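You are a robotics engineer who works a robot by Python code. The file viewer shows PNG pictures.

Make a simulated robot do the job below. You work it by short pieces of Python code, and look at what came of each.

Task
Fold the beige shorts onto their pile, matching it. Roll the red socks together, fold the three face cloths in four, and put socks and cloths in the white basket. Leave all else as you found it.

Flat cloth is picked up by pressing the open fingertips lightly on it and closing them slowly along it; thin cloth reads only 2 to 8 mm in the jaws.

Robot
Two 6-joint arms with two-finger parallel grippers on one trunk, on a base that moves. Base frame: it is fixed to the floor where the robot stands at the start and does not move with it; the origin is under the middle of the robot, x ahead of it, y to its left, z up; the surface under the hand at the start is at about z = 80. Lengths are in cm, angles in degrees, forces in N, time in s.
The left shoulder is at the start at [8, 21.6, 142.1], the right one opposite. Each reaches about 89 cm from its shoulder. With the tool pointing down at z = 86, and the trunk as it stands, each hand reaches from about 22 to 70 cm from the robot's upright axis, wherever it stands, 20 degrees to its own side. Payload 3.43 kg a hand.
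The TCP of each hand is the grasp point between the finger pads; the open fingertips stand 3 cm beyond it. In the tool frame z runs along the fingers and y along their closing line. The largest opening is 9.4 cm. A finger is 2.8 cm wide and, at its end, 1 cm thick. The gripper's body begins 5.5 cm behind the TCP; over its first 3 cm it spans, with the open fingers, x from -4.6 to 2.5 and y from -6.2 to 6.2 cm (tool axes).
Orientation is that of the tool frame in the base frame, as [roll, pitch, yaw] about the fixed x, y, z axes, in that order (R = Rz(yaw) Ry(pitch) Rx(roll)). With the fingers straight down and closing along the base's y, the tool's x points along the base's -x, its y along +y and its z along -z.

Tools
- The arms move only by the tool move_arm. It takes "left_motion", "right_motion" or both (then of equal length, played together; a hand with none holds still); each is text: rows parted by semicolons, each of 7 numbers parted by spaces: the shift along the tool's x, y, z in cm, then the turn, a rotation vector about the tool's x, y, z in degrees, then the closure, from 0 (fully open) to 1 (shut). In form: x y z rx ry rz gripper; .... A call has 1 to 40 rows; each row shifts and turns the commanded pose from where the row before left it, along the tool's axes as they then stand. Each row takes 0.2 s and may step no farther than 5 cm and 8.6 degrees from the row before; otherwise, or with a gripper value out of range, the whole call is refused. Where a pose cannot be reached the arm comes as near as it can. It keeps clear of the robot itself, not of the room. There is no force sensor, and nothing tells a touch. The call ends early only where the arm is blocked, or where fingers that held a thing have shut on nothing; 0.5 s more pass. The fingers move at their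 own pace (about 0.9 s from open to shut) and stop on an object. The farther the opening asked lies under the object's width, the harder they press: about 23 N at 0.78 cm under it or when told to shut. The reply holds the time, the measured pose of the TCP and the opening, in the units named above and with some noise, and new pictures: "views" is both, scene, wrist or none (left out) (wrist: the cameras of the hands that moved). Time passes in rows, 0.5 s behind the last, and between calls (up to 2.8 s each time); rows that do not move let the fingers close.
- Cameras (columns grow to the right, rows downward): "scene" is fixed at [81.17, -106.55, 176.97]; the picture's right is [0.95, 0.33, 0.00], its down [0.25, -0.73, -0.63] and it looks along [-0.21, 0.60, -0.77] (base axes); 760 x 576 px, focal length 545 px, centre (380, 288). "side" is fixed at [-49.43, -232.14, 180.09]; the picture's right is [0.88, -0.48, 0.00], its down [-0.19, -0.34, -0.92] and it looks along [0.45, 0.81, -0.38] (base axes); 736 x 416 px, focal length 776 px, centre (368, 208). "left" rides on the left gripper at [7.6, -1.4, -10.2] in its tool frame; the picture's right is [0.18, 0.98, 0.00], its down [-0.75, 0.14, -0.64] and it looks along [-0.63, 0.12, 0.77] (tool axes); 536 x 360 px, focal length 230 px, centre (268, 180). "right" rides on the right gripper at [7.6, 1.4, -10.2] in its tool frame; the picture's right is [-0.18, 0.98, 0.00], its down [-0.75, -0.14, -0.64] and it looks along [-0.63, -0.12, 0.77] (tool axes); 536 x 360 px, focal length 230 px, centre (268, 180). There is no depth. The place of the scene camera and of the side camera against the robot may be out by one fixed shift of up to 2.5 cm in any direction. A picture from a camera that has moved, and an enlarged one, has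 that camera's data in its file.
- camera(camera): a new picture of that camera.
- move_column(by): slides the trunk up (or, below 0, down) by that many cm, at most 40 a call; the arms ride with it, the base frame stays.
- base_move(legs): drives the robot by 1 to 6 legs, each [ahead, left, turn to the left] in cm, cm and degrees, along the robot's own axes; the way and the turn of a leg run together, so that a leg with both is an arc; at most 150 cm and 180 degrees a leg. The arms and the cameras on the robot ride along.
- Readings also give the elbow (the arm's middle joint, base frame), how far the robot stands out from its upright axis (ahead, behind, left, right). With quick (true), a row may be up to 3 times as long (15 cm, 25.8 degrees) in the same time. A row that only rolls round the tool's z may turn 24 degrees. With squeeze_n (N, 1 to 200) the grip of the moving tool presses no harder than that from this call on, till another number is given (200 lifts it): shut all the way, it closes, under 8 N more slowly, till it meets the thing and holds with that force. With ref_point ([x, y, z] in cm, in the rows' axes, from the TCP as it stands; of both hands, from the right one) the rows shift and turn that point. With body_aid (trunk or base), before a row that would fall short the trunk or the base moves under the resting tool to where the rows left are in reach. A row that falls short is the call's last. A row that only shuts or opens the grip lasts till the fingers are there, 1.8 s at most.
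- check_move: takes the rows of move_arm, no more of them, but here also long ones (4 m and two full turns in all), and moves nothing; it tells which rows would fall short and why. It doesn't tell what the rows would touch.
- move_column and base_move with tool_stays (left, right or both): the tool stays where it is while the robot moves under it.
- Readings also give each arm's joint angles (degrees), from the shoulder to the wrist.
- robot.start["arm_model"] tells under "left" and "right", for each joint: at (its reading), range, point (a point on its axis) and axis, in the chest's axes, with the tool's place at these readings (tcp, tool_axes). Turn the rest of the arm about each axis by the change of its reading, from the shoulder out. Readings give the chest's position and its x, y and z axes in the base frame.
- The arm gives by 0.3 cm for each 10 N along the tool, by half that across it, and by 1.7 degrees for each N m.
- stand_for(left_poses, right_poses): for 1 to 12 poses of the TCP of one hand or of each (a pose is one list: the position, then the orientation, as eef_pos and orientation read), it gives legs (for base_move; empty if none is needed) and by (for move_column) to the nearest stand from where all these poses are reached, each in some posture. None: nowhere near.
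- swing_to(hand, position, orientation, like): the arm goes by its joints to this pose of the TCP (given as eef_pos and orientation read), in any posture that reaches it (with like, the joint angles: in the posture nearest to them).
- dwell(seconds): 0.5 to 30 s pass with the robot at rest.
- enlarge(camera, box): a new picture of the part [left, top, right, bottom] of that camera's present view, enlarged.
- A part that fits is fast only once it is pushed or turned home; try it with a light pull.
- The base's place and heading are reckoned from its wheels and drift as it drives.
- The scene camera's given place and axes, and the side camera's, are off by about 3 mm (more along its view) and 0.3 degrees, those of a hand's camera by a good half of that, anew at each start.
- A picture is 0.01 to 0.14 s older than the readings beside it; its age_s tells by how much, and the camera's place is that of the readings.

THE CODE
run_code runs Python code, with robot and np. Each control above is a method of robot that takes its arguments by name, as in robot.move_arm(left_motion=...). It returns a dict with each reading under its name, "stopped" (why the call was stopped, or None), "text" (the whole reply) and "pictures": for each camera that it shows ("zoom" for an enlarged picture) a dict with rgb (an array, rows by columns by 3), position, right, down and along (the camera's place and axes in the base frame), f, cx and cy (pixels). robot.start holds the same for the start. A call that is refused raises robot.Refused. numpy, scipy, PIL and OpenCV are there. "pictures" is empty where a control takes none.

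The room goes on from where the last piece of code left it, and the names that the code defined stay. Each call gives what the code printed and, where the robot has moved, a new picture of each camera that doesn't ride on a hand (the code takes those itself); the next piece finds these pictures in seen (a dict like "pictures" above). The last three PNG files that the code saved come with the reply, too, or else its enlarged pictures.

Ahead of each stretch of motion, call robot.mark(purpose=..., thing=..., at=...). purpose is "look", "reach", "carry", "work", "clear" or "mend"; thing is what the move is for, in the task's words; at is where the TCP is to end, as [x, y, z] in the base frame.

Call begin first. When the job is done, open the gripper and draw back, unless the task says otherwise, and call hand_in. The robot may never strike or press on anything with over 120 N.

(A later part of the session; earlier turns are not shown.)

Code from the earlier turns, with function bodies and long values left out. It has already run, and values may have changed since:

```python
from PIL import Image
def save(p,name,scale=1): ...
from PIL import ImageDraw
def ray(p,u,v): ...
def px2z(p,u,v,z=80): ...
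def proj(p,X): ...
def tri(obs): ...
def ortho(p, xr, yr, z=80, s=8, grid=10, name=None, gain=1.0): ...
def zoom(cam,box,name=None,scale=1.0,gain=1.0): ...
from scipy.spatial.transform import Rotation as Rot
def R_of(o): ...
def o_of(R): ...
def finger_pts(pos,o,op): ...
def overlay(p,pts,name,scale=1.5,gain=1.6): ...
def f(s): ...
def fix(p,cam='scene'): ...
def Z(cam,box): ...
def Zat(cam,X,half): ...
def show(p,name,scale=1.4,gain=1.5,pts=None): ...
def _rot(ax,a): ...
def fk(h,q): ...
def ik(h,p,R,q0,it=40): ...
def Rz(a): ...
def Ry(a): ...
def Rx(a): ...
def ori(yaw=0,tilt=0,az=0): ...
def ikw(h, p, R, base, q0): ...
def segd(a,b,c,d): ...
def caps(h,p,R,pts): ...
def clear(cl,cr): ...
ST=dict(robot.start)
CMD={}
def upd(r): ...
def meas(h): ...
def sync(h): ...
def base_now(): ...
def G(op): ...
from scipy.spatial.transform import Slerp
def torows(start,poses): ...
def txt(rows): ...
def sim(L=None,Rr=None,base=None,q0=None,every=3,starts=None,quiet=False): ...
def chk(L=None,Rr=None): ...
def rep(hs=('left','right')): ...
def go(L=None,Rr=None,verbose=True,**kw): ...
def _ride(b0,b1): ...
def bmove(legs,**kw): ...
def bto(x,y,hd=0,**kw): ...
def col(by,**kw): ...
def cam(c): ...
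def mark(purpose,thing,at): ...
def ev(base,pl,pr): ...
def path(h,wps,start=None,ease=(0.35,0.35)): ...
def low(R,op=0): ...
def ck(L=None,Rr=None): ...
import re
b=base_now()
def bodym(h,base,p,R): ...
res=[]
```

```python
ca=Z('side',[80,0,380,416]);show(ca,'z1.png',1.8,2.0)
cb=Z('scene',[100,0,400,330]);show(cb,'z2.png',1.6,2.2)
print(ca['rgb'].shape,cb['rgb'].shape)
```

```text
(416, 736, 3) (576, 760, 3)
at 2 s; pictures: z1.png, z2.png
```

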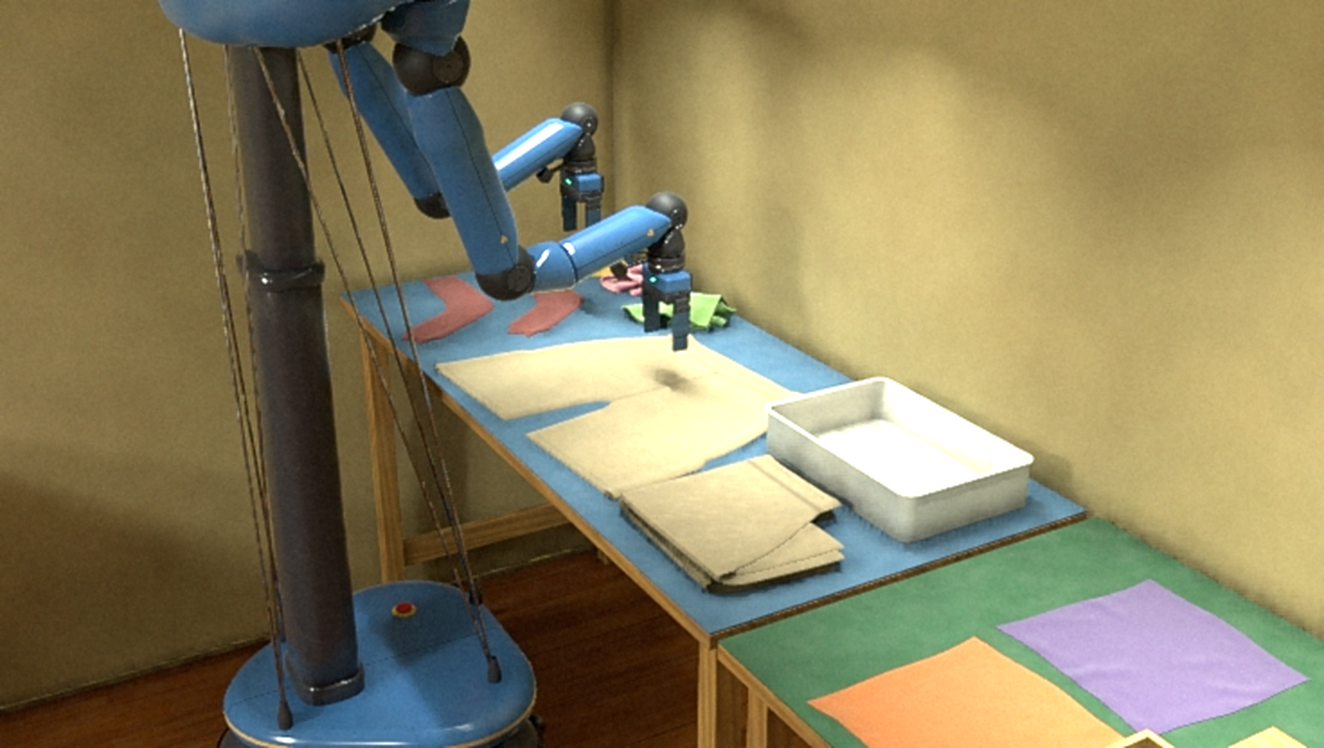

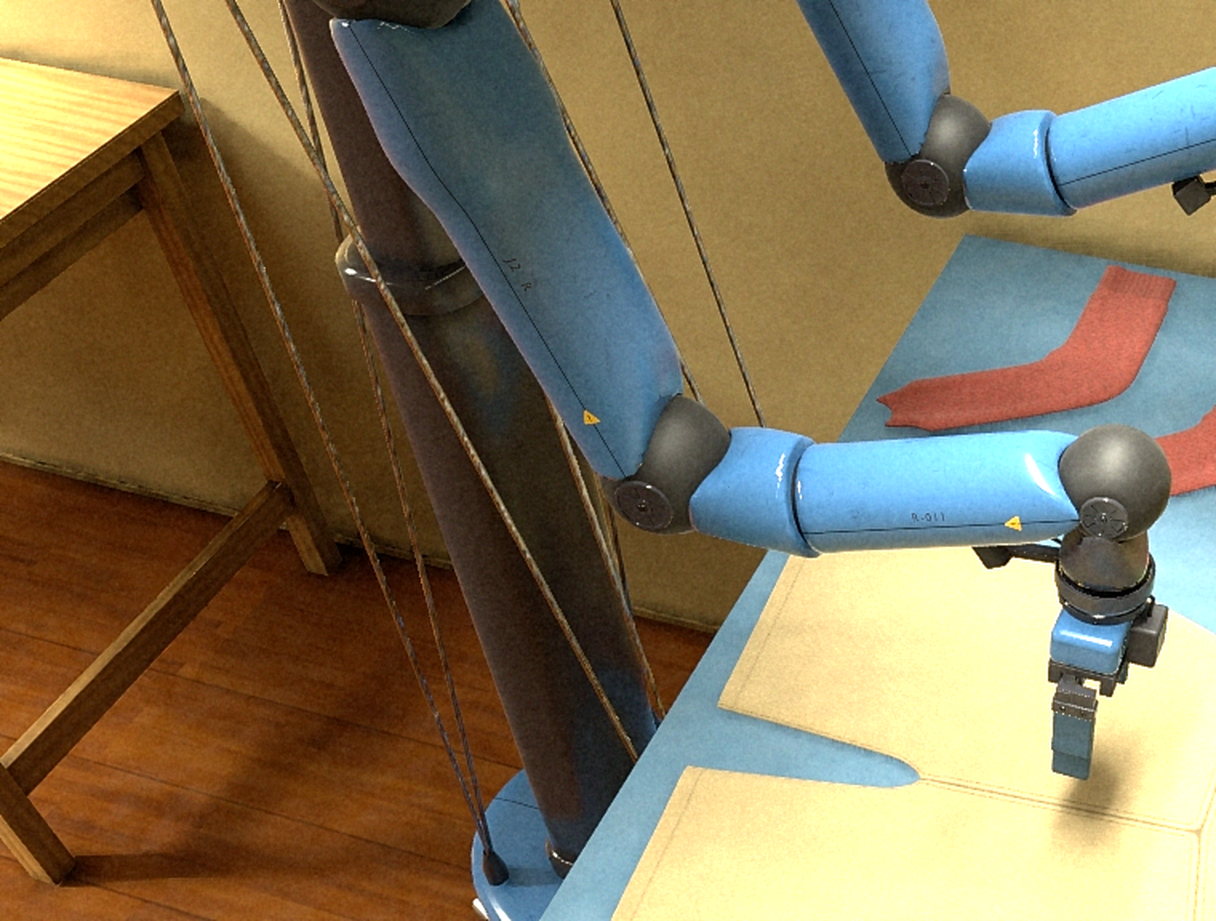

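```python
def plane(p,a,b,s):
    o,d1=ray(p,a[0]/s,a[1]/s);_,d2=ray(p,b[0]/s,b[1]/s);n=np.cross(d1,d2);n/=np.linalg.norm(n);return n,n@o
for nm,A,B in[('left',((335,45),(477,592)),((613,0),(762,420))),('right',((343,45),(493,662)),((575,420),(660,715))),('rr',((258,50),(493,662)),((232,0),(637,755)))]:
    n1,d1=plane(ca,*A,1.8);n2,d2=plane(cb,*B,1.6)
    for z in(38,78,105):
        X=np.linalg.solve(np.array([n1,n2,[0,0,1]]),[d1,d2,z]);print(nm,(X-[13.25,-12.23,0]).round(1))
for tf in(13,15,18):
  for base in[(9,6,-28,142),(10,6,-28,142),(10,6,-25,142),(10,7,-30,142),(10,5,-28,142)]:
    Rn=ori(2);Rf=ori(0,tf,0)
    print(tf,base,np.round(ev(base,((75.3,-15.5,83),Rf),((31.5,-4.6,86),Rn)),1),round(bodym('right',base,(31.5,-4.6,83),Rn),1))
```

```text
left [20.3 10.8 38. ]
left [12.9  8.9 78. ]
left [  7.9   7.5 105. ]
right [ 12.7 -17.8  38. ]
right [  7.5 -13.4  78. ]
right [  4.  -10.4 105. ]
rr [ 12.5 -15.7  38. ]
rr [  1.9 -14.8  78. ]
rr [ -5.2 -14.1 105. ]
13 (9, 6, -28, 142) [ 1.7 10.7 17. ] 3.3
13 (10, 6, -28, 142) [ 0.8 12.8 11.7] 2.5
13 (10, 6, -25, 142) [ 2.1 10.9 17.5] 2.5
13 (10, 7, -30, 142) [ 7.5 16.9  0. ] 2.9
13 (10, 5, -28, 142) [ 0.2 13.6  7.1] 2.0
15 (9, 6, -28, 142) [ 1.3 10.4 17. ] 3.3
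15 (10, 6, -28, 142) [ 0.5 13.9  4.8] 2.5
15 (10, 6, -25, 142) [ 1.7 10.6 17.5] 2.5
15 (10, 7, -30, 142) [ 0.4 14.3  4.1] 2.9
15 (10, 5, -28, 142) [ 0.  10.8 17.1] 2.0
18 (9, 6, -28, 142) [ 1.  14.3  0. ] 3.3
18 (10, 6, -28, 142) [ 0.  10.8 16.9] 2.5
18 (10, 6, -25, 142) [ 1.3 10.1 17.5] 2.5
18 (10, 7, -30, 142) [ 0.  10.5 17.2] 2.9
18 (10, 5, -28, 142) [ 0.   8.9 17.1] 2.0
at 2 s; pictures: none, as the robot has not moved
```

```python
print(ev((9.5,4.5,-26,139),((75.3,-15.5,83),ori(0,15,0)),((31.5,-4.6,86),ori(2))),bodym('right',(9.5,4.5,-26,139),(31.5,-4.6,83),ori(2)))
mark('reach','beige shorts',[47,-33,88])
bto(9.3,4.5,-26)
col(-3)
RR=Rx(2)@ori(2);RL=ori(0,15,0)
R2=path('right',[((37,-17,88),ori(-10),G(7.5),5),((31.5,-4.8,85.5),RR,G(6),6),((31.5,-4.8,83),None,None,2),((31.5,-7.5,83),None,None,2)])
L2=path('left',[((73,-6,93),ori(-12,8,0),G(7.5),5),((74.7,-12.6,85.5),RL,G(6),6),((75.3,-12.6,83),None,None,2),((75.3,-15.5,83),None,None,2)])
sim(L2,R2);print(ck(L2,R2))
```

```text
(np.float64(0.005145404364430247), np.float64(7.409127197978395), np.float64(11.692412263197696)) 2.2626464543622795
left at [72.24  2.73 98.64] meas-cmd [0. 0. 0.] ang 0.0 open 9.39 q [3.5, 19.7, 0.0, 95.0, 0.0, -114.8, -3.5]
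right at [ 50.44 -33.05  91.19] meas-cmd [0. 0. 0.] ang 0.0 open 9.39 q [-5.6, 11.4, 0.0, 93.4, 0.2, -104.8, 5.9]
t 3.6 base [13.03, 4.84, -26.1] chest [13.01, 4.52, 142.05]
left at [72.31  2.92 95.7 ] meas-cmd [0. 0. 0.] ang 0.0 open 9.39 q [3.5, 19.8, 0.0, 94.9, 0.0, -114.8, -3.5]
right at [ 50.47 -32.84  88.32] meas-cmd [0. 0. 0.] ang 0.0 open 9.39 q [-5.6, 11.4, 0.0, 93.4, 0.2, -104.8, 5.9]
t 4.6 base [13.04, 4.84, -26.1] chest [13.02, 4.83, 139.08]
 0 |l p[72, 2, 95] q[2, 20, 95, -1, -113, 1] ez106 dq4 |r p[49, -31, 88] q[-7, 8, 98, 0, -106, 4] ez104 dq5 clr27
 3 |l p[73, -4, 94] q[-5, 22, 88, -3, -104, 16] ez107 dq5 |r p[39, -20, 88] q[-22, -10, 118, 0, -107, 9] ez103 dq6 clr20
 6 |l p[73, -9, 91] q[-10, 24, 79, -6, -95, 27] ez107 dq4 |r p[34, -12, 88] q[-41, -17, 122, 1, -105, 21] ez103 dq7 clr12
 9 |l p[74, -12, 87] q[-13, 27, 66, -9, -83, 38] ez109 dq4 |r p[32, -5, 86] q[-56, -18, 120, 1, -101, 30] ez103 dq4 clr8
12 |l p[75, -13, 83] q[-13, 29, 56, -10, -73, 41] ez109 dq3 |r p[32, -5, 83] q[-57, -18, 115, 2, -96, 29] ez103 dq2 clr8
14 |l p[75, -16, 83] q[-16, 34, 48, -11, -71, 44] ez111 dq5 |r p[32, -8, 83] q[-51, -20, 116, 2, -95, 23] ez104 dq3 clr10
left rows 15 max step 2.2 cm 3.2 deg; right rows 15 max step 5.1 cm 3.3 deg; worst ik 0.00, min clearance 7.5
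every row is in reach
at 5 s; pictures: scene, side
```

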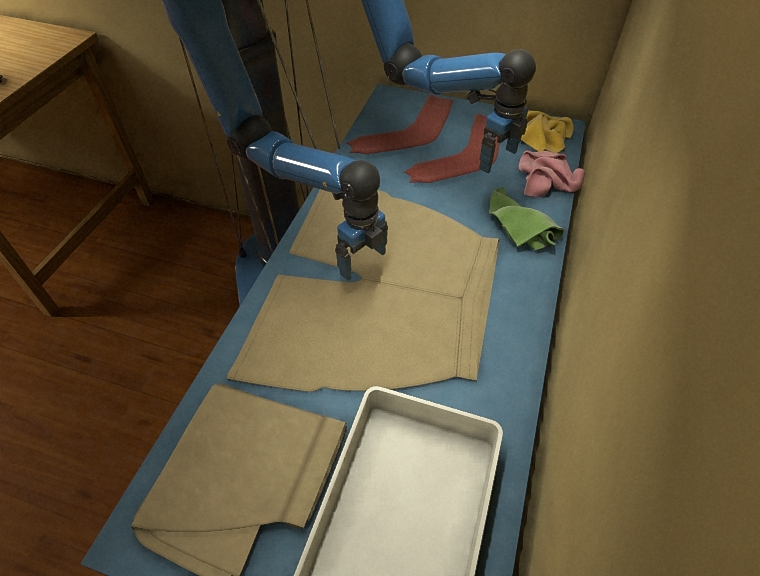

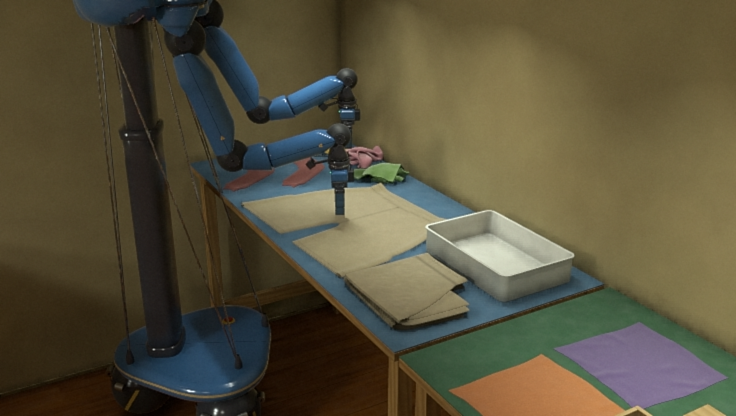

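```python
def bto(x,y,hd=0,**kw):
    b=ST['robot x, y, heading'];t=hd-b[2]
    d=Rz(b[2]+t/2).T@np.array([x-b[0],y-b[1],0])
    if abs(t)>1e-3: d=d*(np.radians(t)/2)/np.sin(np.radians(t)/2)
    return bmove([[float(d[0]),float(d[1]),float(t)]],**kw)
R2=path('right',[((38,-18,88),ori(-10),G(7.5),6),((31.5,-4.8,85.5),RR,G(6),6)])
L2=path('left',[((73,-6,93),ori(-12,8,0),G(7.5),6),((74.7,-12.6,85.5),RL,G(6),6)])
mark('reach','beige shorts',[74.7,-12.6,85.5])
go(L2,R2)
r=robot.camera(camera='left');print(r.keys())
wl=cam('left');wr=cam('right')
def fp(h): return finger_pts(ST[h+'_eef_pos'],ST[h+'_orientation'],ST[h+'_opening'])
def topview(p,h,rx=12,ry=16,z=80.3,s=20,c=None,gain=1.0):
    c=meas(h)[0] if c is None else c
    xr=(c[0]-rx,c[0]+rx);yr=(c[1]-ry,c[1]+ry)
    I=ortho(p,xr,yr,z,s,2,None,gain);D=ImageDraw.Draw(I)
    for X in fp(h):
        u=(yr[1]-X[1])*s;v=(xr[1]-X[0])*s;D.ellipse([u-3,v-3,u+3,v+3],outline=(255,0,0))
    return I
def hcat(ims,name):
    W=sum(i.width for i in ims);H=max(i.height for i in ims);I=Image.new('RGB',(W,H));x=0
    for i in ims: I.paste(i,(x,0));x+=i.width
    I.save(name)
def vcat(ims,name):
    W=max(i.width for i in ims);H=sum(i.height for i in ims);I=Image.new('RGB',(W,H));x=0
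    for i in ims: I.paste(i,(0,x));x+=i.height
    I.save(name)
def img(p,scale=1,gain=1,pts=None):
    im=Image.fromarray(np.clip(p['rgb']*float(gain),0,255).astype(np.uint8))
    if scale!=1: im=im.resize((int(im.width*scale),int(im.height*scale)),Image.LANCZOS)
    if pts is not None:
        D=ImageDraw.Draw(im)
        for (u,v) in proj(p,np.array(pts,float).reshape(-1,3))*scale: D.ellipse([u-3,v-3,u+3,v+3],outline=(255,0,0))
    return im
hcat([img(wl,1.3),img(wr,1.3)],'a.png');hcat([topview(wl,'left'),topview(wr,'right')],'b.png')
hcat([img(Zat('scene',meas(h)[0],63),1,1.5,fp(h)) for h in('left','right')],'c.png')
```

```text
left at [ 74.63 -12.6   85.42] meas-cmd [-0.07  0.   -0.08] ang 0.3 open 6.01 q [-13.9, 27.3, 0.0, 63.4, -9.8, -79.2, 40.6]
right at [31.51 -4.81 85.42] meas-cmd [ 0.01 -0.01 -0.08] ang 0.0 open 5.92 q [-57.3, -17.9, 0.0, 118.9, 1.7, -100.0, 29.5]
t 7.7 base [13.03, 4.84, -26.1] chest [13.06, 4.81, 139.08]
dict_keys(['stopped', 'text', 'taken', 'pictures'])
at 8 s; pictures: scene, side, a.png, b.png, c.png
```

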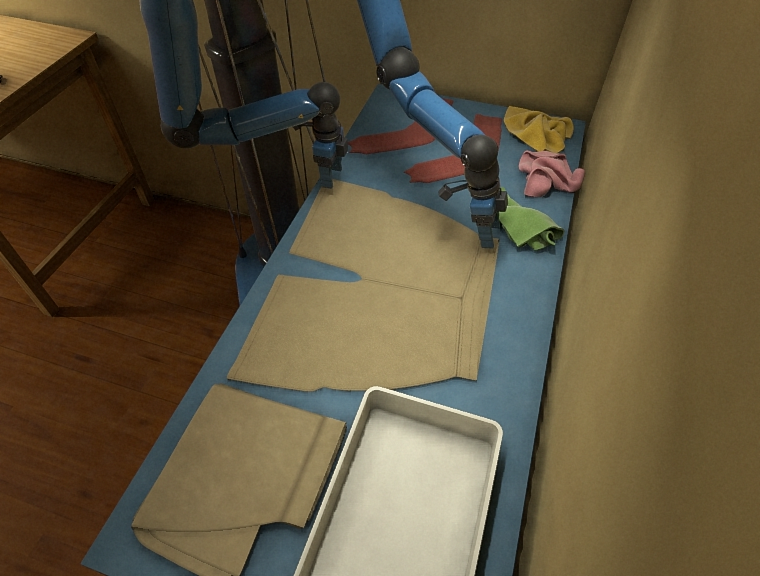

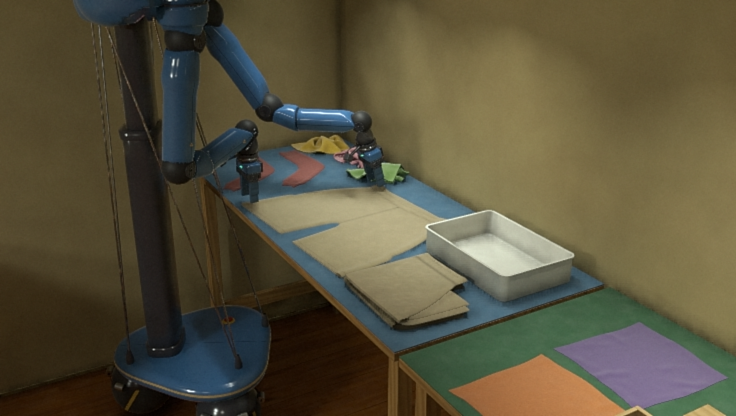

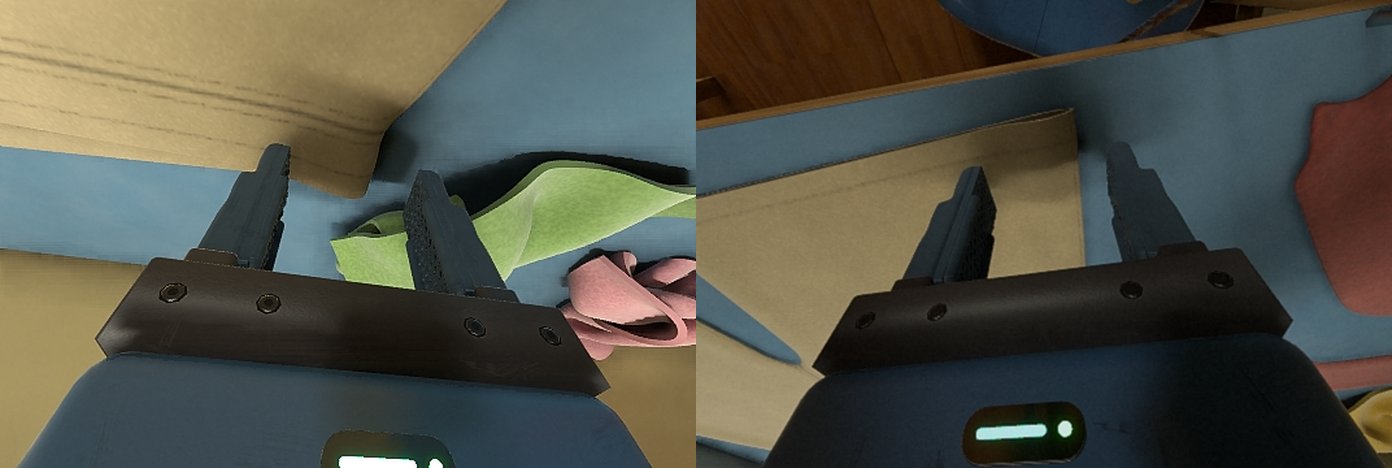

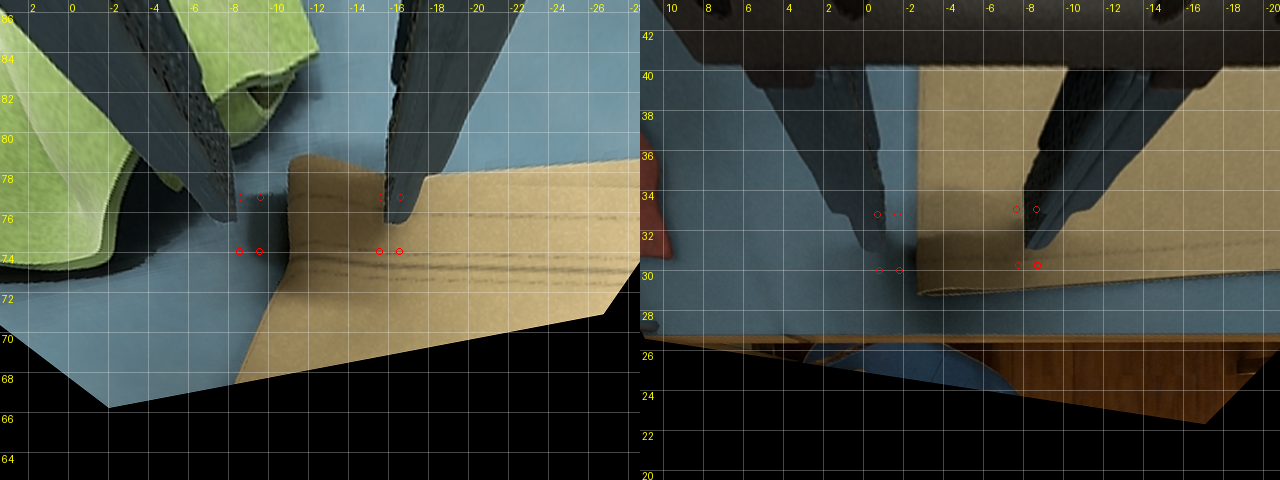

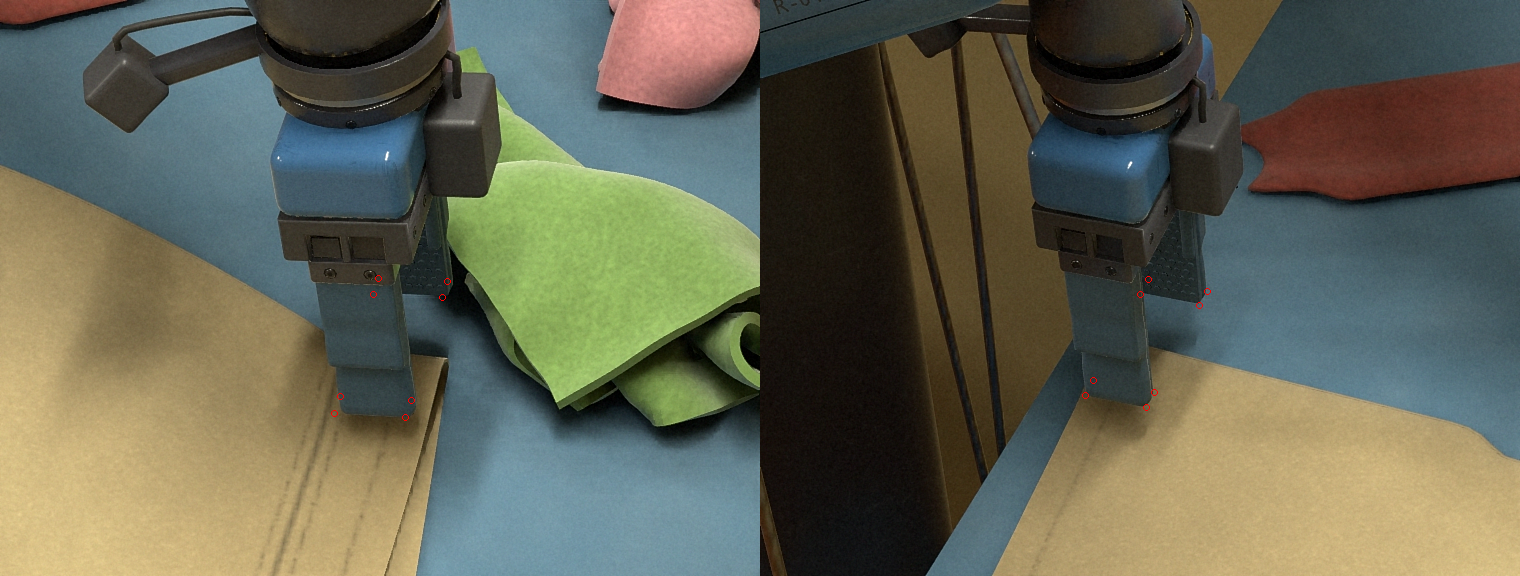

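```python
print(low(RL,6),low(RR,6))
pl=np.array([75.1,-12.8,80.1+low(RL,6)]);pr=np.array([31.2,-4.9,80.1+low(RR,6)])
mark('reach','beige shorts',pl)
go(path('left',[(pl,None,None,4)]),path('right',[(pr,None,None,4)]))
wl=cam('left');wr=cam('right')
hcat([img(wl,1.3),img(wr,1.3,1.4)],'a.png')
hcat([img(Zat('scene',meas(h)[0],63),1,1.5,fp(h)) for h in('left','right')],'c.png')
```

```text
3.192700680593257 3.128744481735287
left at [ 75.   -12.83  83.5 ] meas-cmd [-0.1  -0.03  0.21] ang 0.2 open 5.96 q [-13.8, 28.9, 0.0, 57.0, -9.9, -74.5, 41.8]
right at [31.19 -4.91 83.38] meas-cmd [-0.01 -0.01  0.15] ang 0.3 open 5.94 q [-57.4, -18.5, 0.0, 115.7, 1.5, -96.1, 29.4]
t 8.8 base [13.03, 4.84, -26.1] chest [12.92, 4.87, 139.11]
at 9 s; pictures: scene, side, a.png, c.png
```

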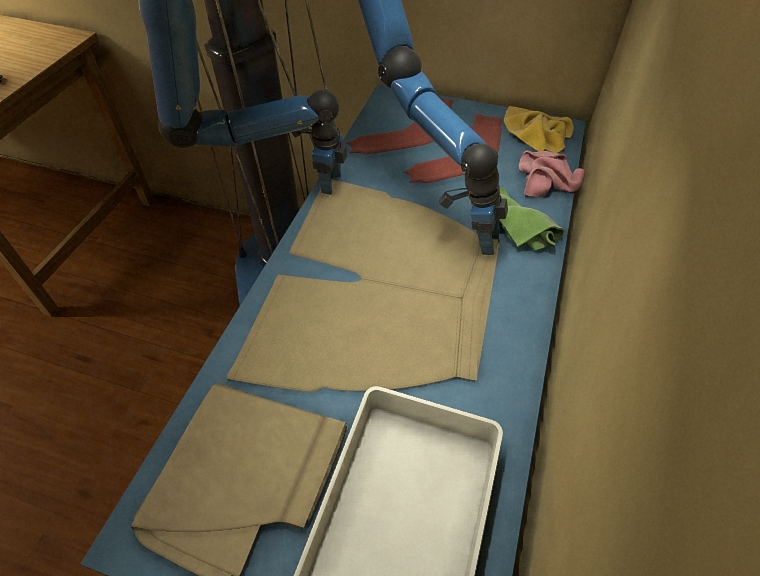

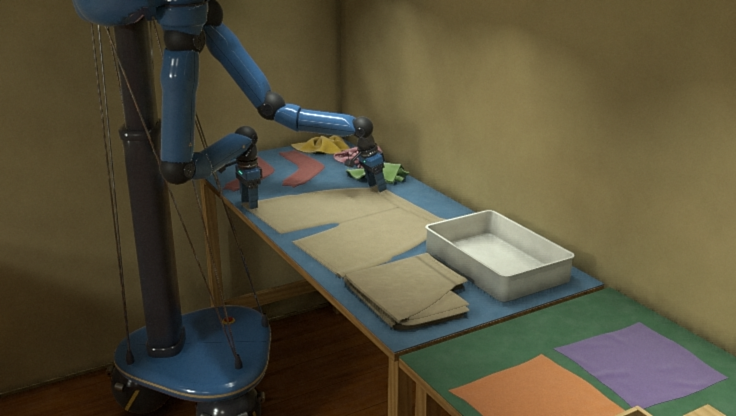

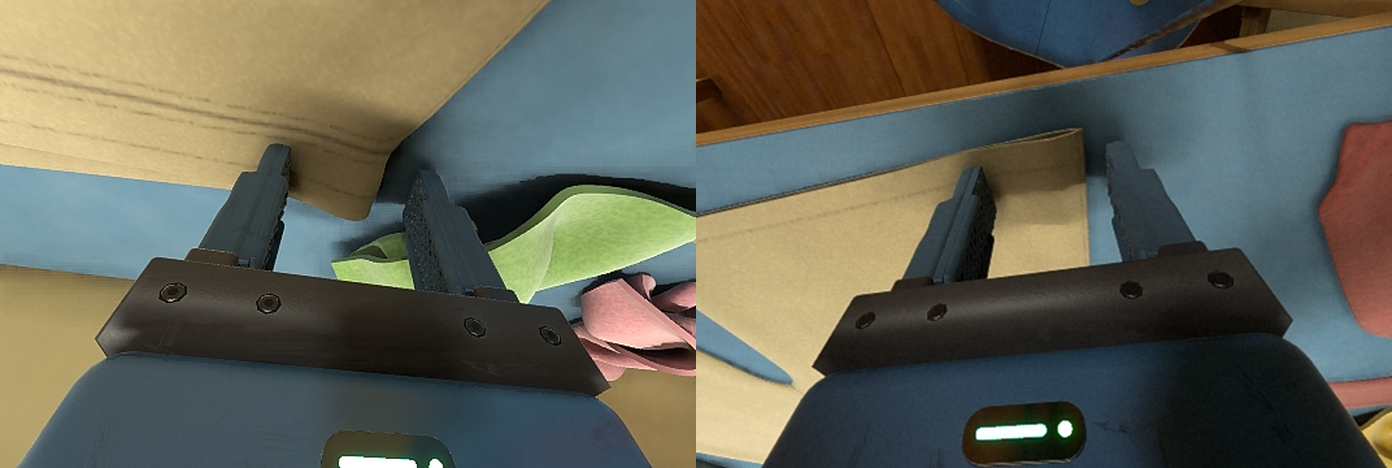

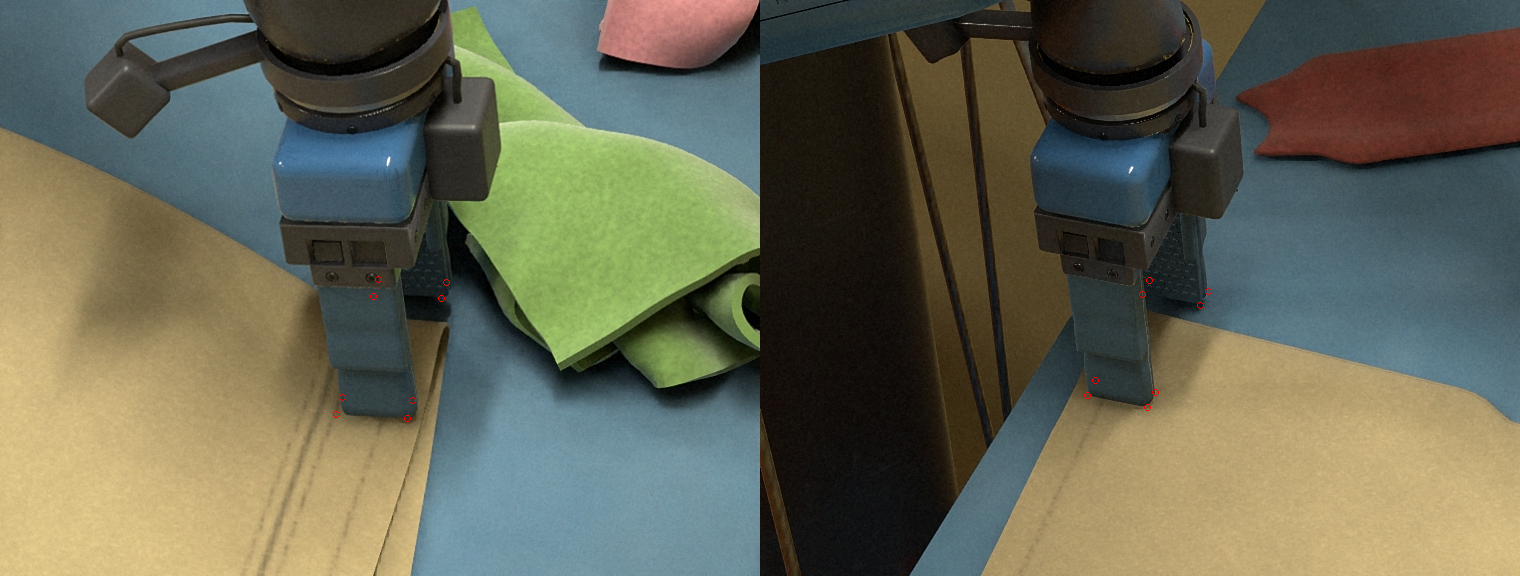

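```python
def pinch(h,shift,n=8,dz=0.0,op1=0.0,R1=None):
    p,R,g=CMD[h];g1=G(op1);out=[]
    sl=Slerp([0,1],Rot.from_matrix(np.array([R,R if R1 is None else R1])))
    for i in range(1,n+3):
        a=np.clip((i-1)/n,0,1)
        out.append((p+np.array(shift,float)*a+np.array([0,0,dz*min(1,i/2)]),sl(a).as_matrix(),g+(g1-g)*min(1,i/n)))
    return out
mark('reach','beige shorts',pl+[0,-2.4,0])
go(pinch('left',[0,-2.4,0],dz=0.08),pinch('right',[0.1,-2.4,0],dz=0.03))
wl=cam('left');wr=cam('right')
hcat([img(wl,1.3),img(wr,1.3,1.4)],'a.png')
hcat([img(Zat('scene',meas(h)[0],63),1,1.5) for h in('left','right')],'c.png')
hcat([img(Zat('side',meas(h)[0],62),1,1.5) for h in('left','right')],'b.png')
```

```text
left at [ 75.01 -15.19  83.58] meas-cmd [-0.09  0.01  0.21] ang 0.3 open 0.48 q [-15.8, 32.7, 0.0, 50.8, -10.7, -72.7, 44.1]
right at [31.27 -7.19 83.37] meas-cmd [-0.03  0.11  0.11] ang 0.3 open 0.9 q [-52.4, -20.2, 0.0, 117.0, 1.7, -95.7, 24.3]
t 11.8 base [13.03, 4.84, -26.1] chest [12.93, 4.89, 139.08]
at 12 s; pictures: scene, side, a.png, c.png, b.png
```

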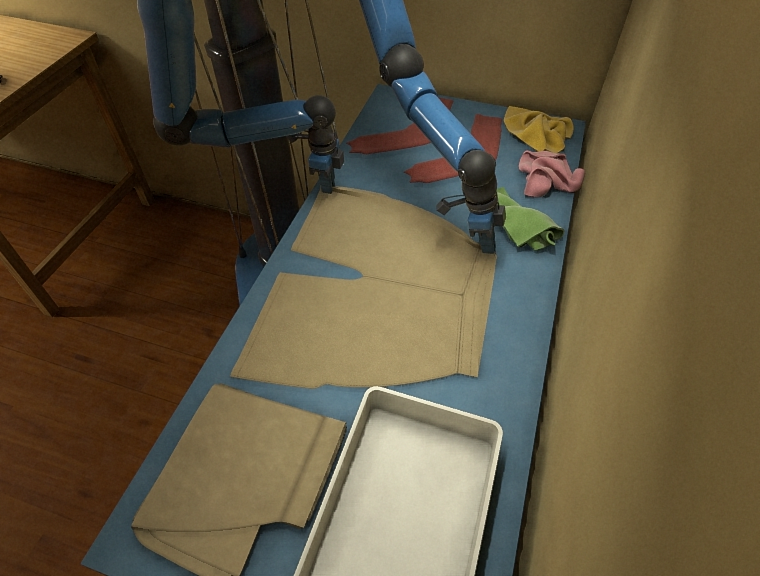

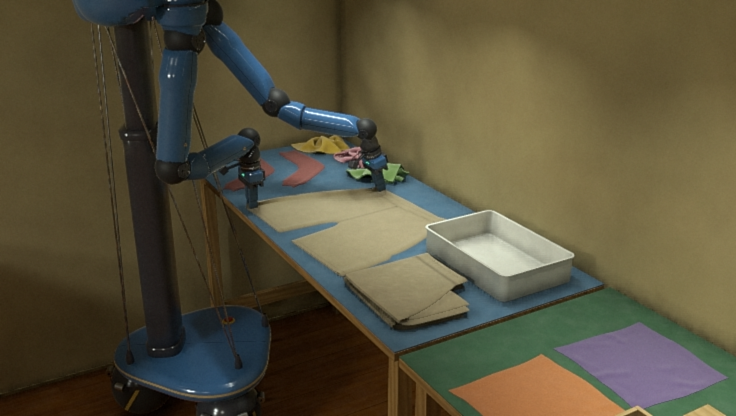

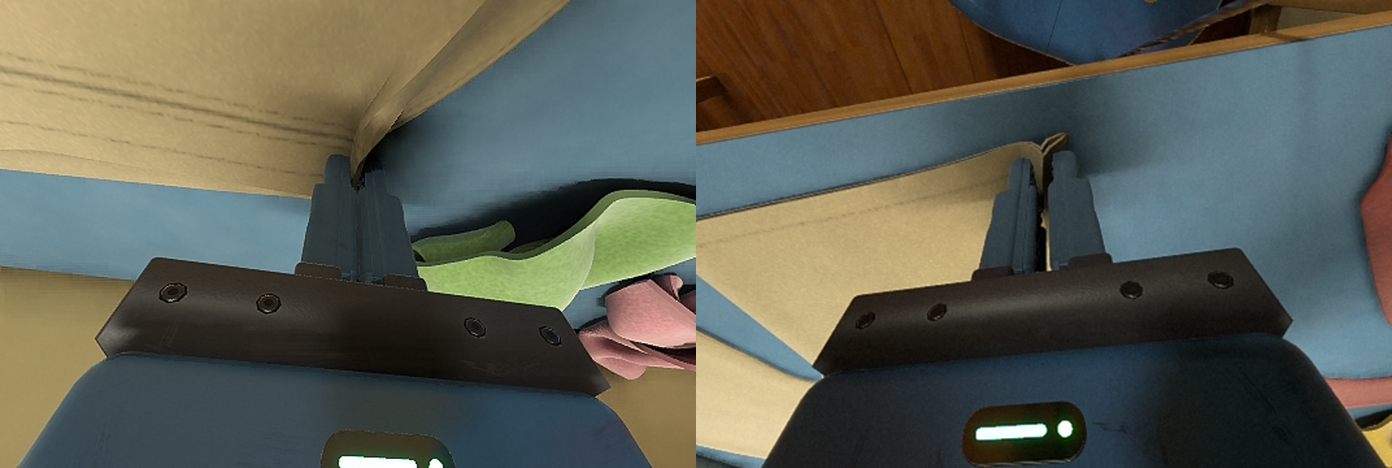

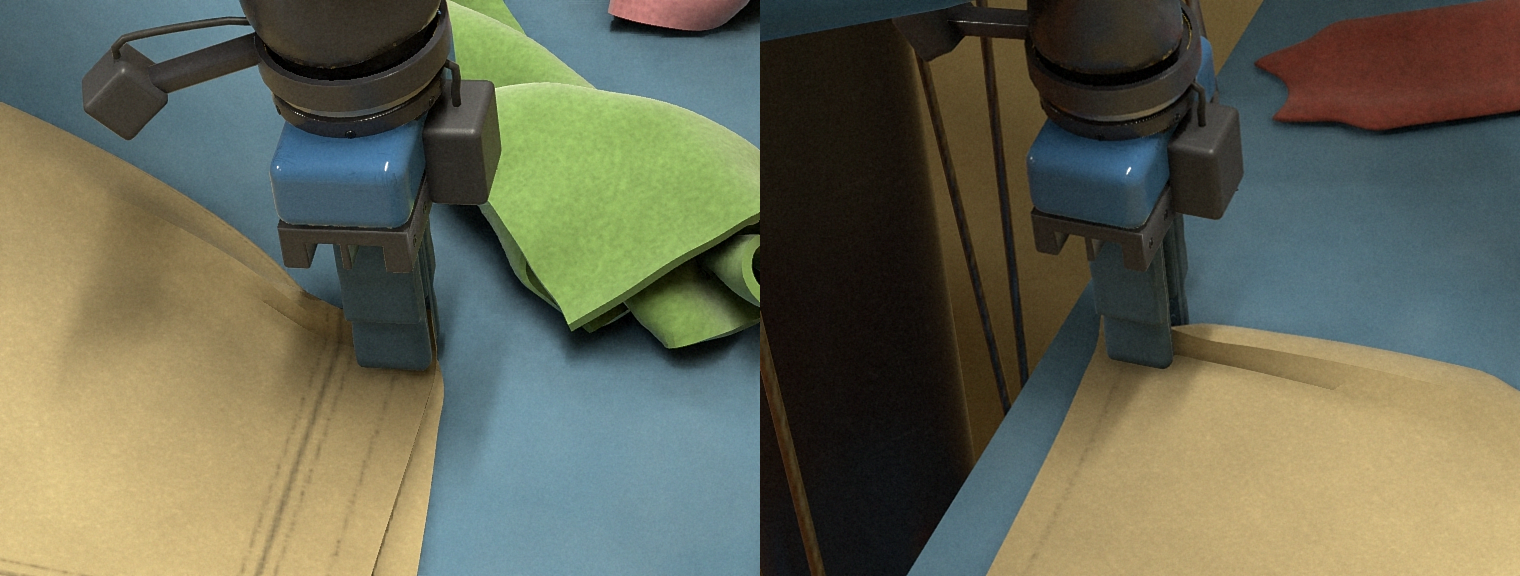

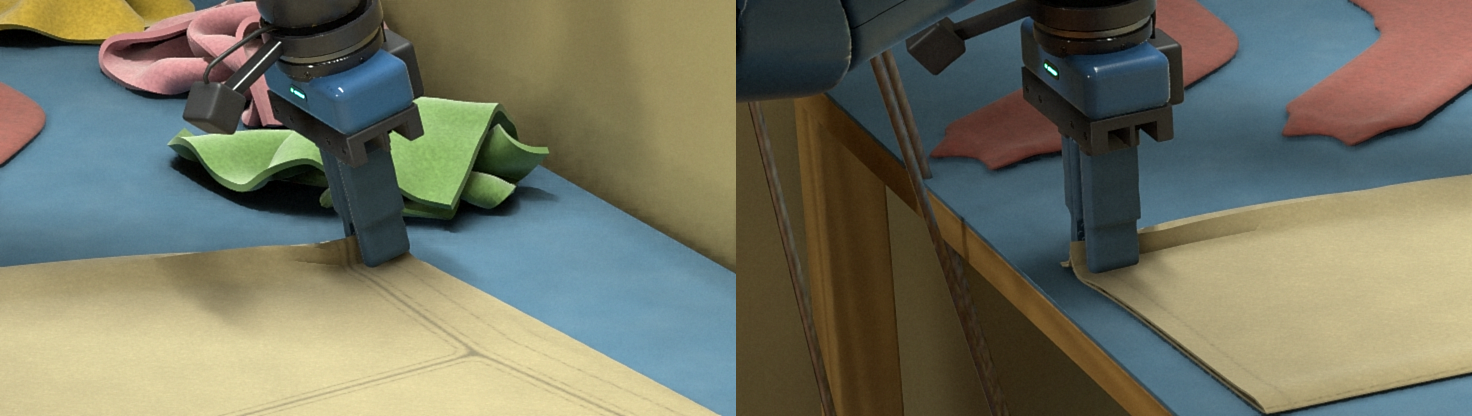

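```python
s1=Z('scene',[190,165,540,430])
ortho(s1,(22,88),(-72,4),80.3,14,5,'o1.png',1.4)
L=path('left',[((75.3,-20,89),ori(0,17,0),None,4),((75.5,-24,92),Rx(5)@ori(0,20,0),None,3)])
R_=path('right',[((32,-13,90),ori(2),None,4),((32.5,-22,95),Rx(8)@ori(3),None,3)])
sim(L,R_,every=2);print(ck(L,R_))
```

```text
0 |l p[75, -16, 84] q[-16, 34, 51, -11, -73, 45] ez111 dq1 |r p[31, -8, 84] q[-50, -20, 119, 1, -98, 22] ez104 dq2 clr10
 2 |l p[75, -19, 88] q[-19, 36, 52, -12, -76, 46] ez112 dq2 |r p[32, -11, 88] q[-44, -21, 126, 1, -105, 16] ez104 dq4 clr10
 4 |l p[75, -21, 90] q[-21, 41, 48, -15, -78, 49] ez114 dq3 |r p[32, -16, 92] q[-29, -20, 133, 3, -112, 2] ez104 dq10 clr12
 5 |l p[75, -23, 91] q[-23, 45, 43, -17, -77, 51] ez116 dq5 |r p[32, -20, 94] q[-17, -19, 135, 6, -115, -9] ez104 dq12 ERR1.3 clr15
 6 |l p[76, -24, 92] q[-24, 47, 38, -19, -77, 52] ez117 dq5 |r p[32, -22, 95] q[-9, -16, 135, 9, -115, -16] ez103 dq8 ERR4.3 clr16
left rows 7 max step 2.2 cm 1.9 deg; right rows 7 max step 4.1 cm 2.7 deg; worst ik 4.28, min clearance 9.6
right hand would fall short: row 6, 7 (row 6: joint 5 at its end (1 is at the shoulder); short by 0.8 cm and 1.0 degrees; the last pose is in reach with the trunk moved by 5.0 cm; with body_aid the robot looks for a place from which the rows are in reach)
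at 12 s; pictures: scene, side, o1.png
```

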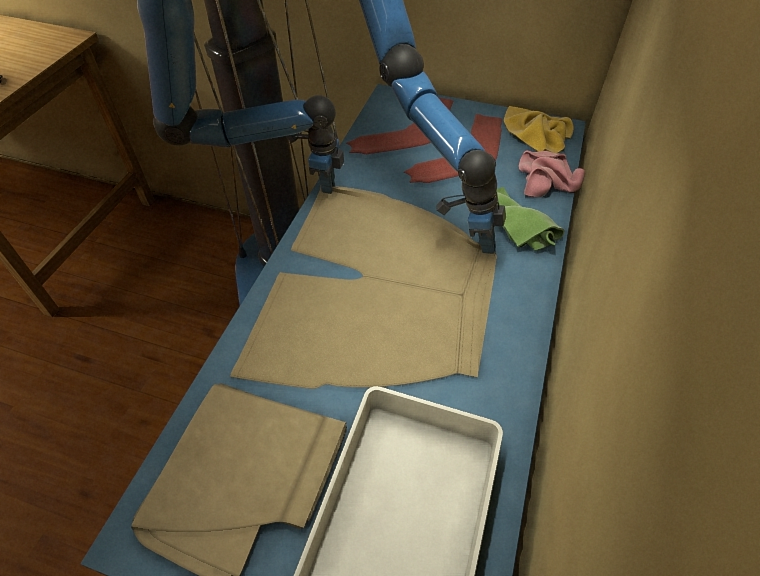

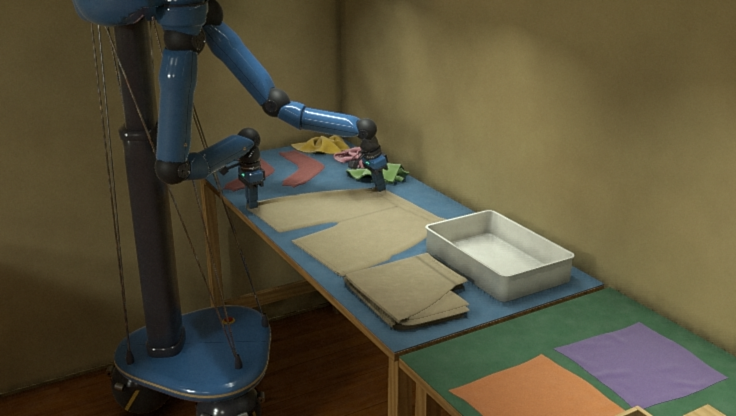

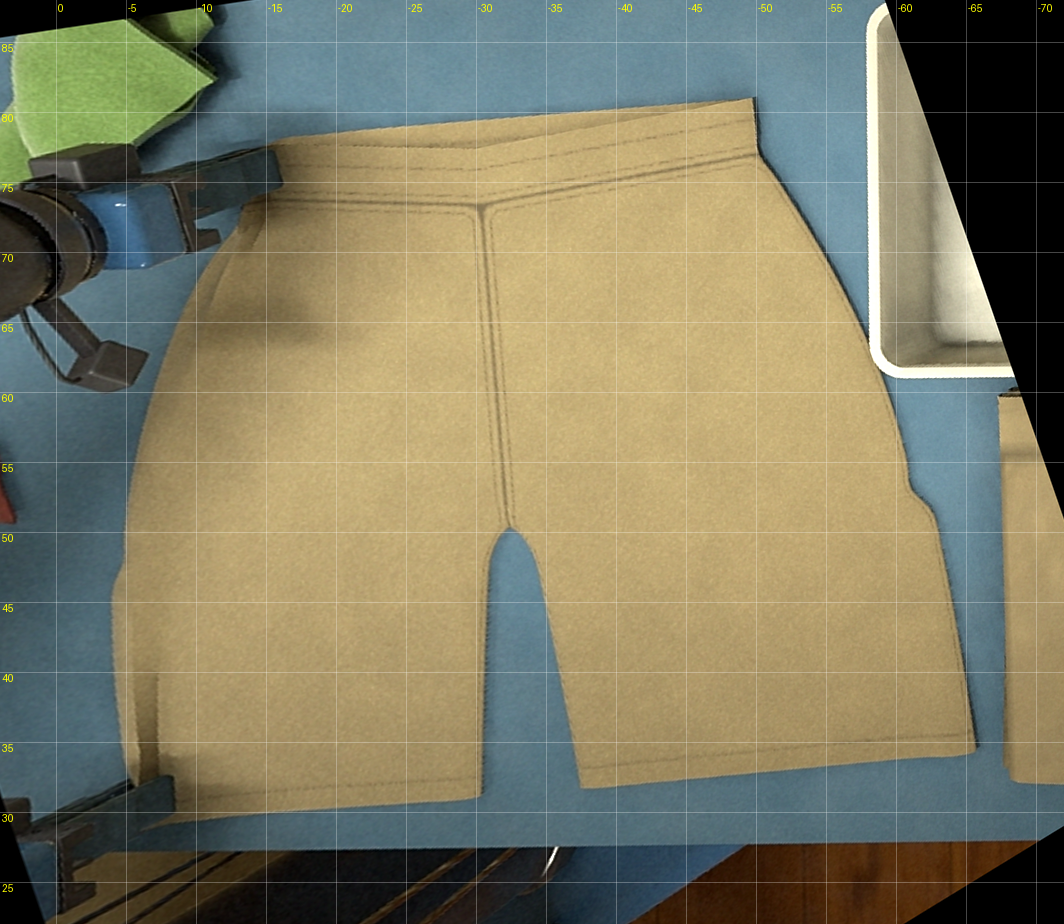

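```python
def tip(p,R): return np.array(p)+3*R[:,2]
def tcp(t,R): return np.array(t,float)-3*R[:,2]
RL1=ori(0,24,-10);RR1=ori(0,14,0)
L=path('left',[(tcp((75.8,-20.5,88.5),RL1),RL1,None,8)])
R_=path('right',[(tcp((31.6,-13,86),ori(1,5,0)),ori(1,5,0),None,4),(tcp((32,-19.5,93),RR1),RR1,None,4)])
q1=sim(L,R_,every=2);print(ck(L,R_))
tl,tr=tip(*L[-1][:2]),tip(*R_[-1][:2]);print('dist',np.linalg.norm(tl-tr))
b0=base_now()
for turn,newl in[(14,(76.8,-40)),(17,(77,-40)),(20,(77,-39.5))]:
    A=Rz(turn);t=np.array([*newl,tl[2]])-A@tl
    nb=A@np.array([b0[0],b0[1],0])+t;b1=(nb[0],nb[1],b0[2]+turn,b0[3])
    st={'left':(A@L[-1][0]+t,A@L[-1][1],1),'right':(A@R_[-1][0]+t,A@R_[-1][1],1)}
    print(turn,'base',np.round(b1,1),'right tip',tip(*st['right'][:2]).round(1))
    RL2=Rx(10)@ori(9,32,9);RR2=Rx(30)@ori(9)
    L3=path('left',[(tcp((78.3,-45,81.5),RL2),RL2,None,8)],st['left']);R3=path('right',[(tcp((35.5,-59.7,81.5),RR2),RR2,None,8)],st['right'])
    sim(L3,R3,b1,q1,every=7,starts=st)
```

```text
0 |l p[75, -16, 84] q[-16, 32, 52, -11, -72, 44] ez110 dq1 |r p[31, -8, 84] q[-51, -21, 119, 1, -96, 23] ez104 dq2 clr10
 2 |l p[75, -17, 86] q[-17, 32, 57, -12, -74, 45] ez110 dq2 |r p[31, -11, 87] q[-45, -24, 127, -1, -99, 17] ez104 dq4 clr11
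 4 |l p[75, -19, 89] q[-19, 32, 61, -13, -76, 47] ez110 dq2 |r p[31, -15, 91] q[-36, -27, 134, -1, -101, 9] ez105 dq5 clr14
 6 |l p[75, -20, 91] q[-21, 32, 64, -14, -77, 48] ez110 dq1 |r p[31, -18, 95] q[-24, -29, 142, 0, -102, -2] ez105 dq6 clr16
 7 |l p[75, -20, 91] q[-21, 31, 65, -15, -77, 48] ez110 dq1 |r p[31, -20, 96] q[-21, -29, 144, 1, -101, -5] ez106 dq4 clr17
left rows 8 max step 1.5 cm 1.2 deg; right rows 8 max step 2.9 cm 2.3 deg; worst ik 0.01, min clearance 10.1
every row is in reach
dist 44.04191185677568
14 base [  9.7 -30.6 -12.1 139.1] right tip [ 34.1 -49.6  93. ]
 0 |l p[76, -40, 91] q[-22, 32, 62, -17, -76, 48] ez110 dq2 |r p[34, -51, 95] q[-13, -29, 143, 7, -102, -10] ez106 dq7 clr17
 6 |l p[77, -45, 84] q[-29, 47, 22, -34, -58, 63] ez117 dq7 ERR1.7 |r p[35, -60, 85] q[24, -13, 110, 24, -111, -40] ez103 dq6 clr25
 7 |l p[77, -46, 84] q[-30, 47, 22, -36, -58, 63] ez117 dq2 ERR2.6 |r p[36, -61, 84] q[27, -11, 106, 25, -113, -42] ez103 dq5 clr24
left rows 8 max step 1.5 cm 2.2 deg; right rows 8 max step 2.7 cm 3.8 deg; worst ik 2.62, min clearance 17.4
17 base [  9.5 -34.1  -9.1 139.1] right tip [ 34.8 -51.8  93. ]
 0 |l p[76, -41, 91] q[-22, 32, 63, -17, -76, 48] ez110 dq2 |r p[34, -53, 95] q[-14, -29, 143, 6, -102, -9] ez106 dq7 clr17
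 6 |l p[77, -45, 84] q[-29, 55, 3, -39, -47, 70] ez122 dq25 ERR0.7 |r p[35, -61, 85] q[23, -17, 114, 25, -108, -37] ez103 dq5 clr25
 7 |l p[77, -46, 84] q[-30, 55, 3, -41, -48, 70] ez121 dq1 ERR1.7 |r p[36, -61, 84] q[25, -15, 109, 26, -110, -38] ez103 dq4 clr25
left rows 8 max step 1.5 cm 2.3 deg; right rows 8 max step 2.4 cm 3.9 deg; worst ik 1.67, min clearance 17.3
20 base [  9.2 -37.1  -6.1 139.1] right tip [ 35.5 -53.5  93. ]
 0 |l p[76, -40, 91] q[-22, 32, 63, -17, -76, 48] ez110 dq2 |r p[35, -54, 95] q[-14, -29, 143, 6, -101, -8] ez106 dq6 clr17
 7 |l p[77, -46, 84] q[-30, 57, 2, -43, -44, 70] ez123 dq10 ERR5.0 |r p[35, -61, 84] q[24, -19, 112, 27, -108, -34] ez104 dq4 clr25
left rows 8 max step 1.5 cm 2.5 deg; right rows 8 max step 2.3 cm 4.0 deg; worst ik 5.00, min clearance 17.2
at 12 s; pictures: scene, side
```

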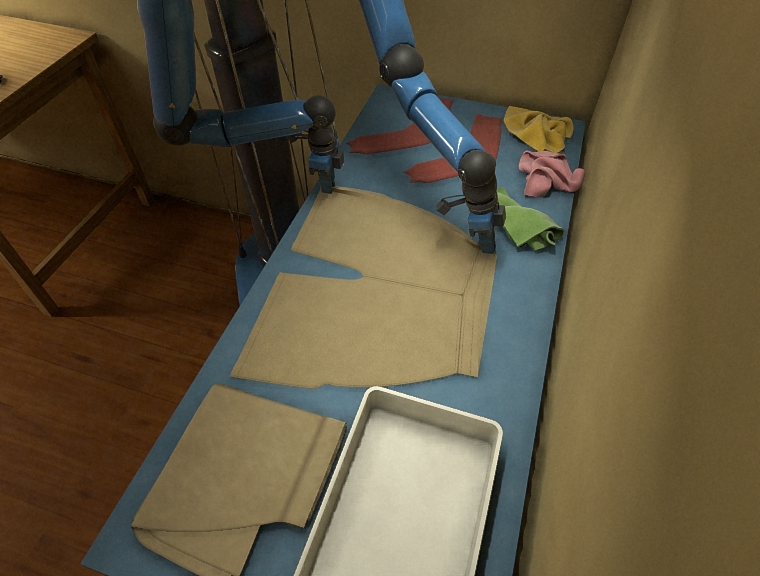

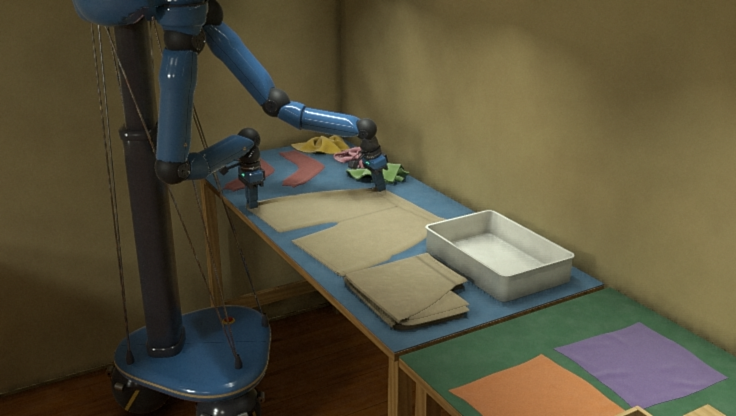

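```python
mark('work','beige shorts',L[-1][0])
go(L,R_)
def look(c=None,half=130,half2=120,gain=1.5,sides=True):
    c=np.array(c,float)
    a=Zat('scene',c,half);show(a,'a.png',1.4,gain)
    b=None
    if sides: b=Zat('side',c,half2);show(b,'b.png',1.5,gain)
    return a,b
look((53,-30,84),190,150);
```

```text
left at [ 74.51 -20.29  91.21] meas-cmd [-0.09 -0.   -0.03] ang 0.1 open 0.48 q [-21.0, 31.0, 0.0, 65.6, -14.5, -77.5, 48.0]
right at [ 31.17 -19.57  95.84] meas-cmd [-0.1  -0.07 -0.07] ang 0.2 open 0.48 q [-20.6, -29.6, 0.0, 144.5, 1.4, -101.2, -5.2]
t 13.9 base [13.03, 4.84, -26.1] chest [13.02, 4.8, 139.08]
at 15 s; pictures: scene, side, a.png, b.png
```

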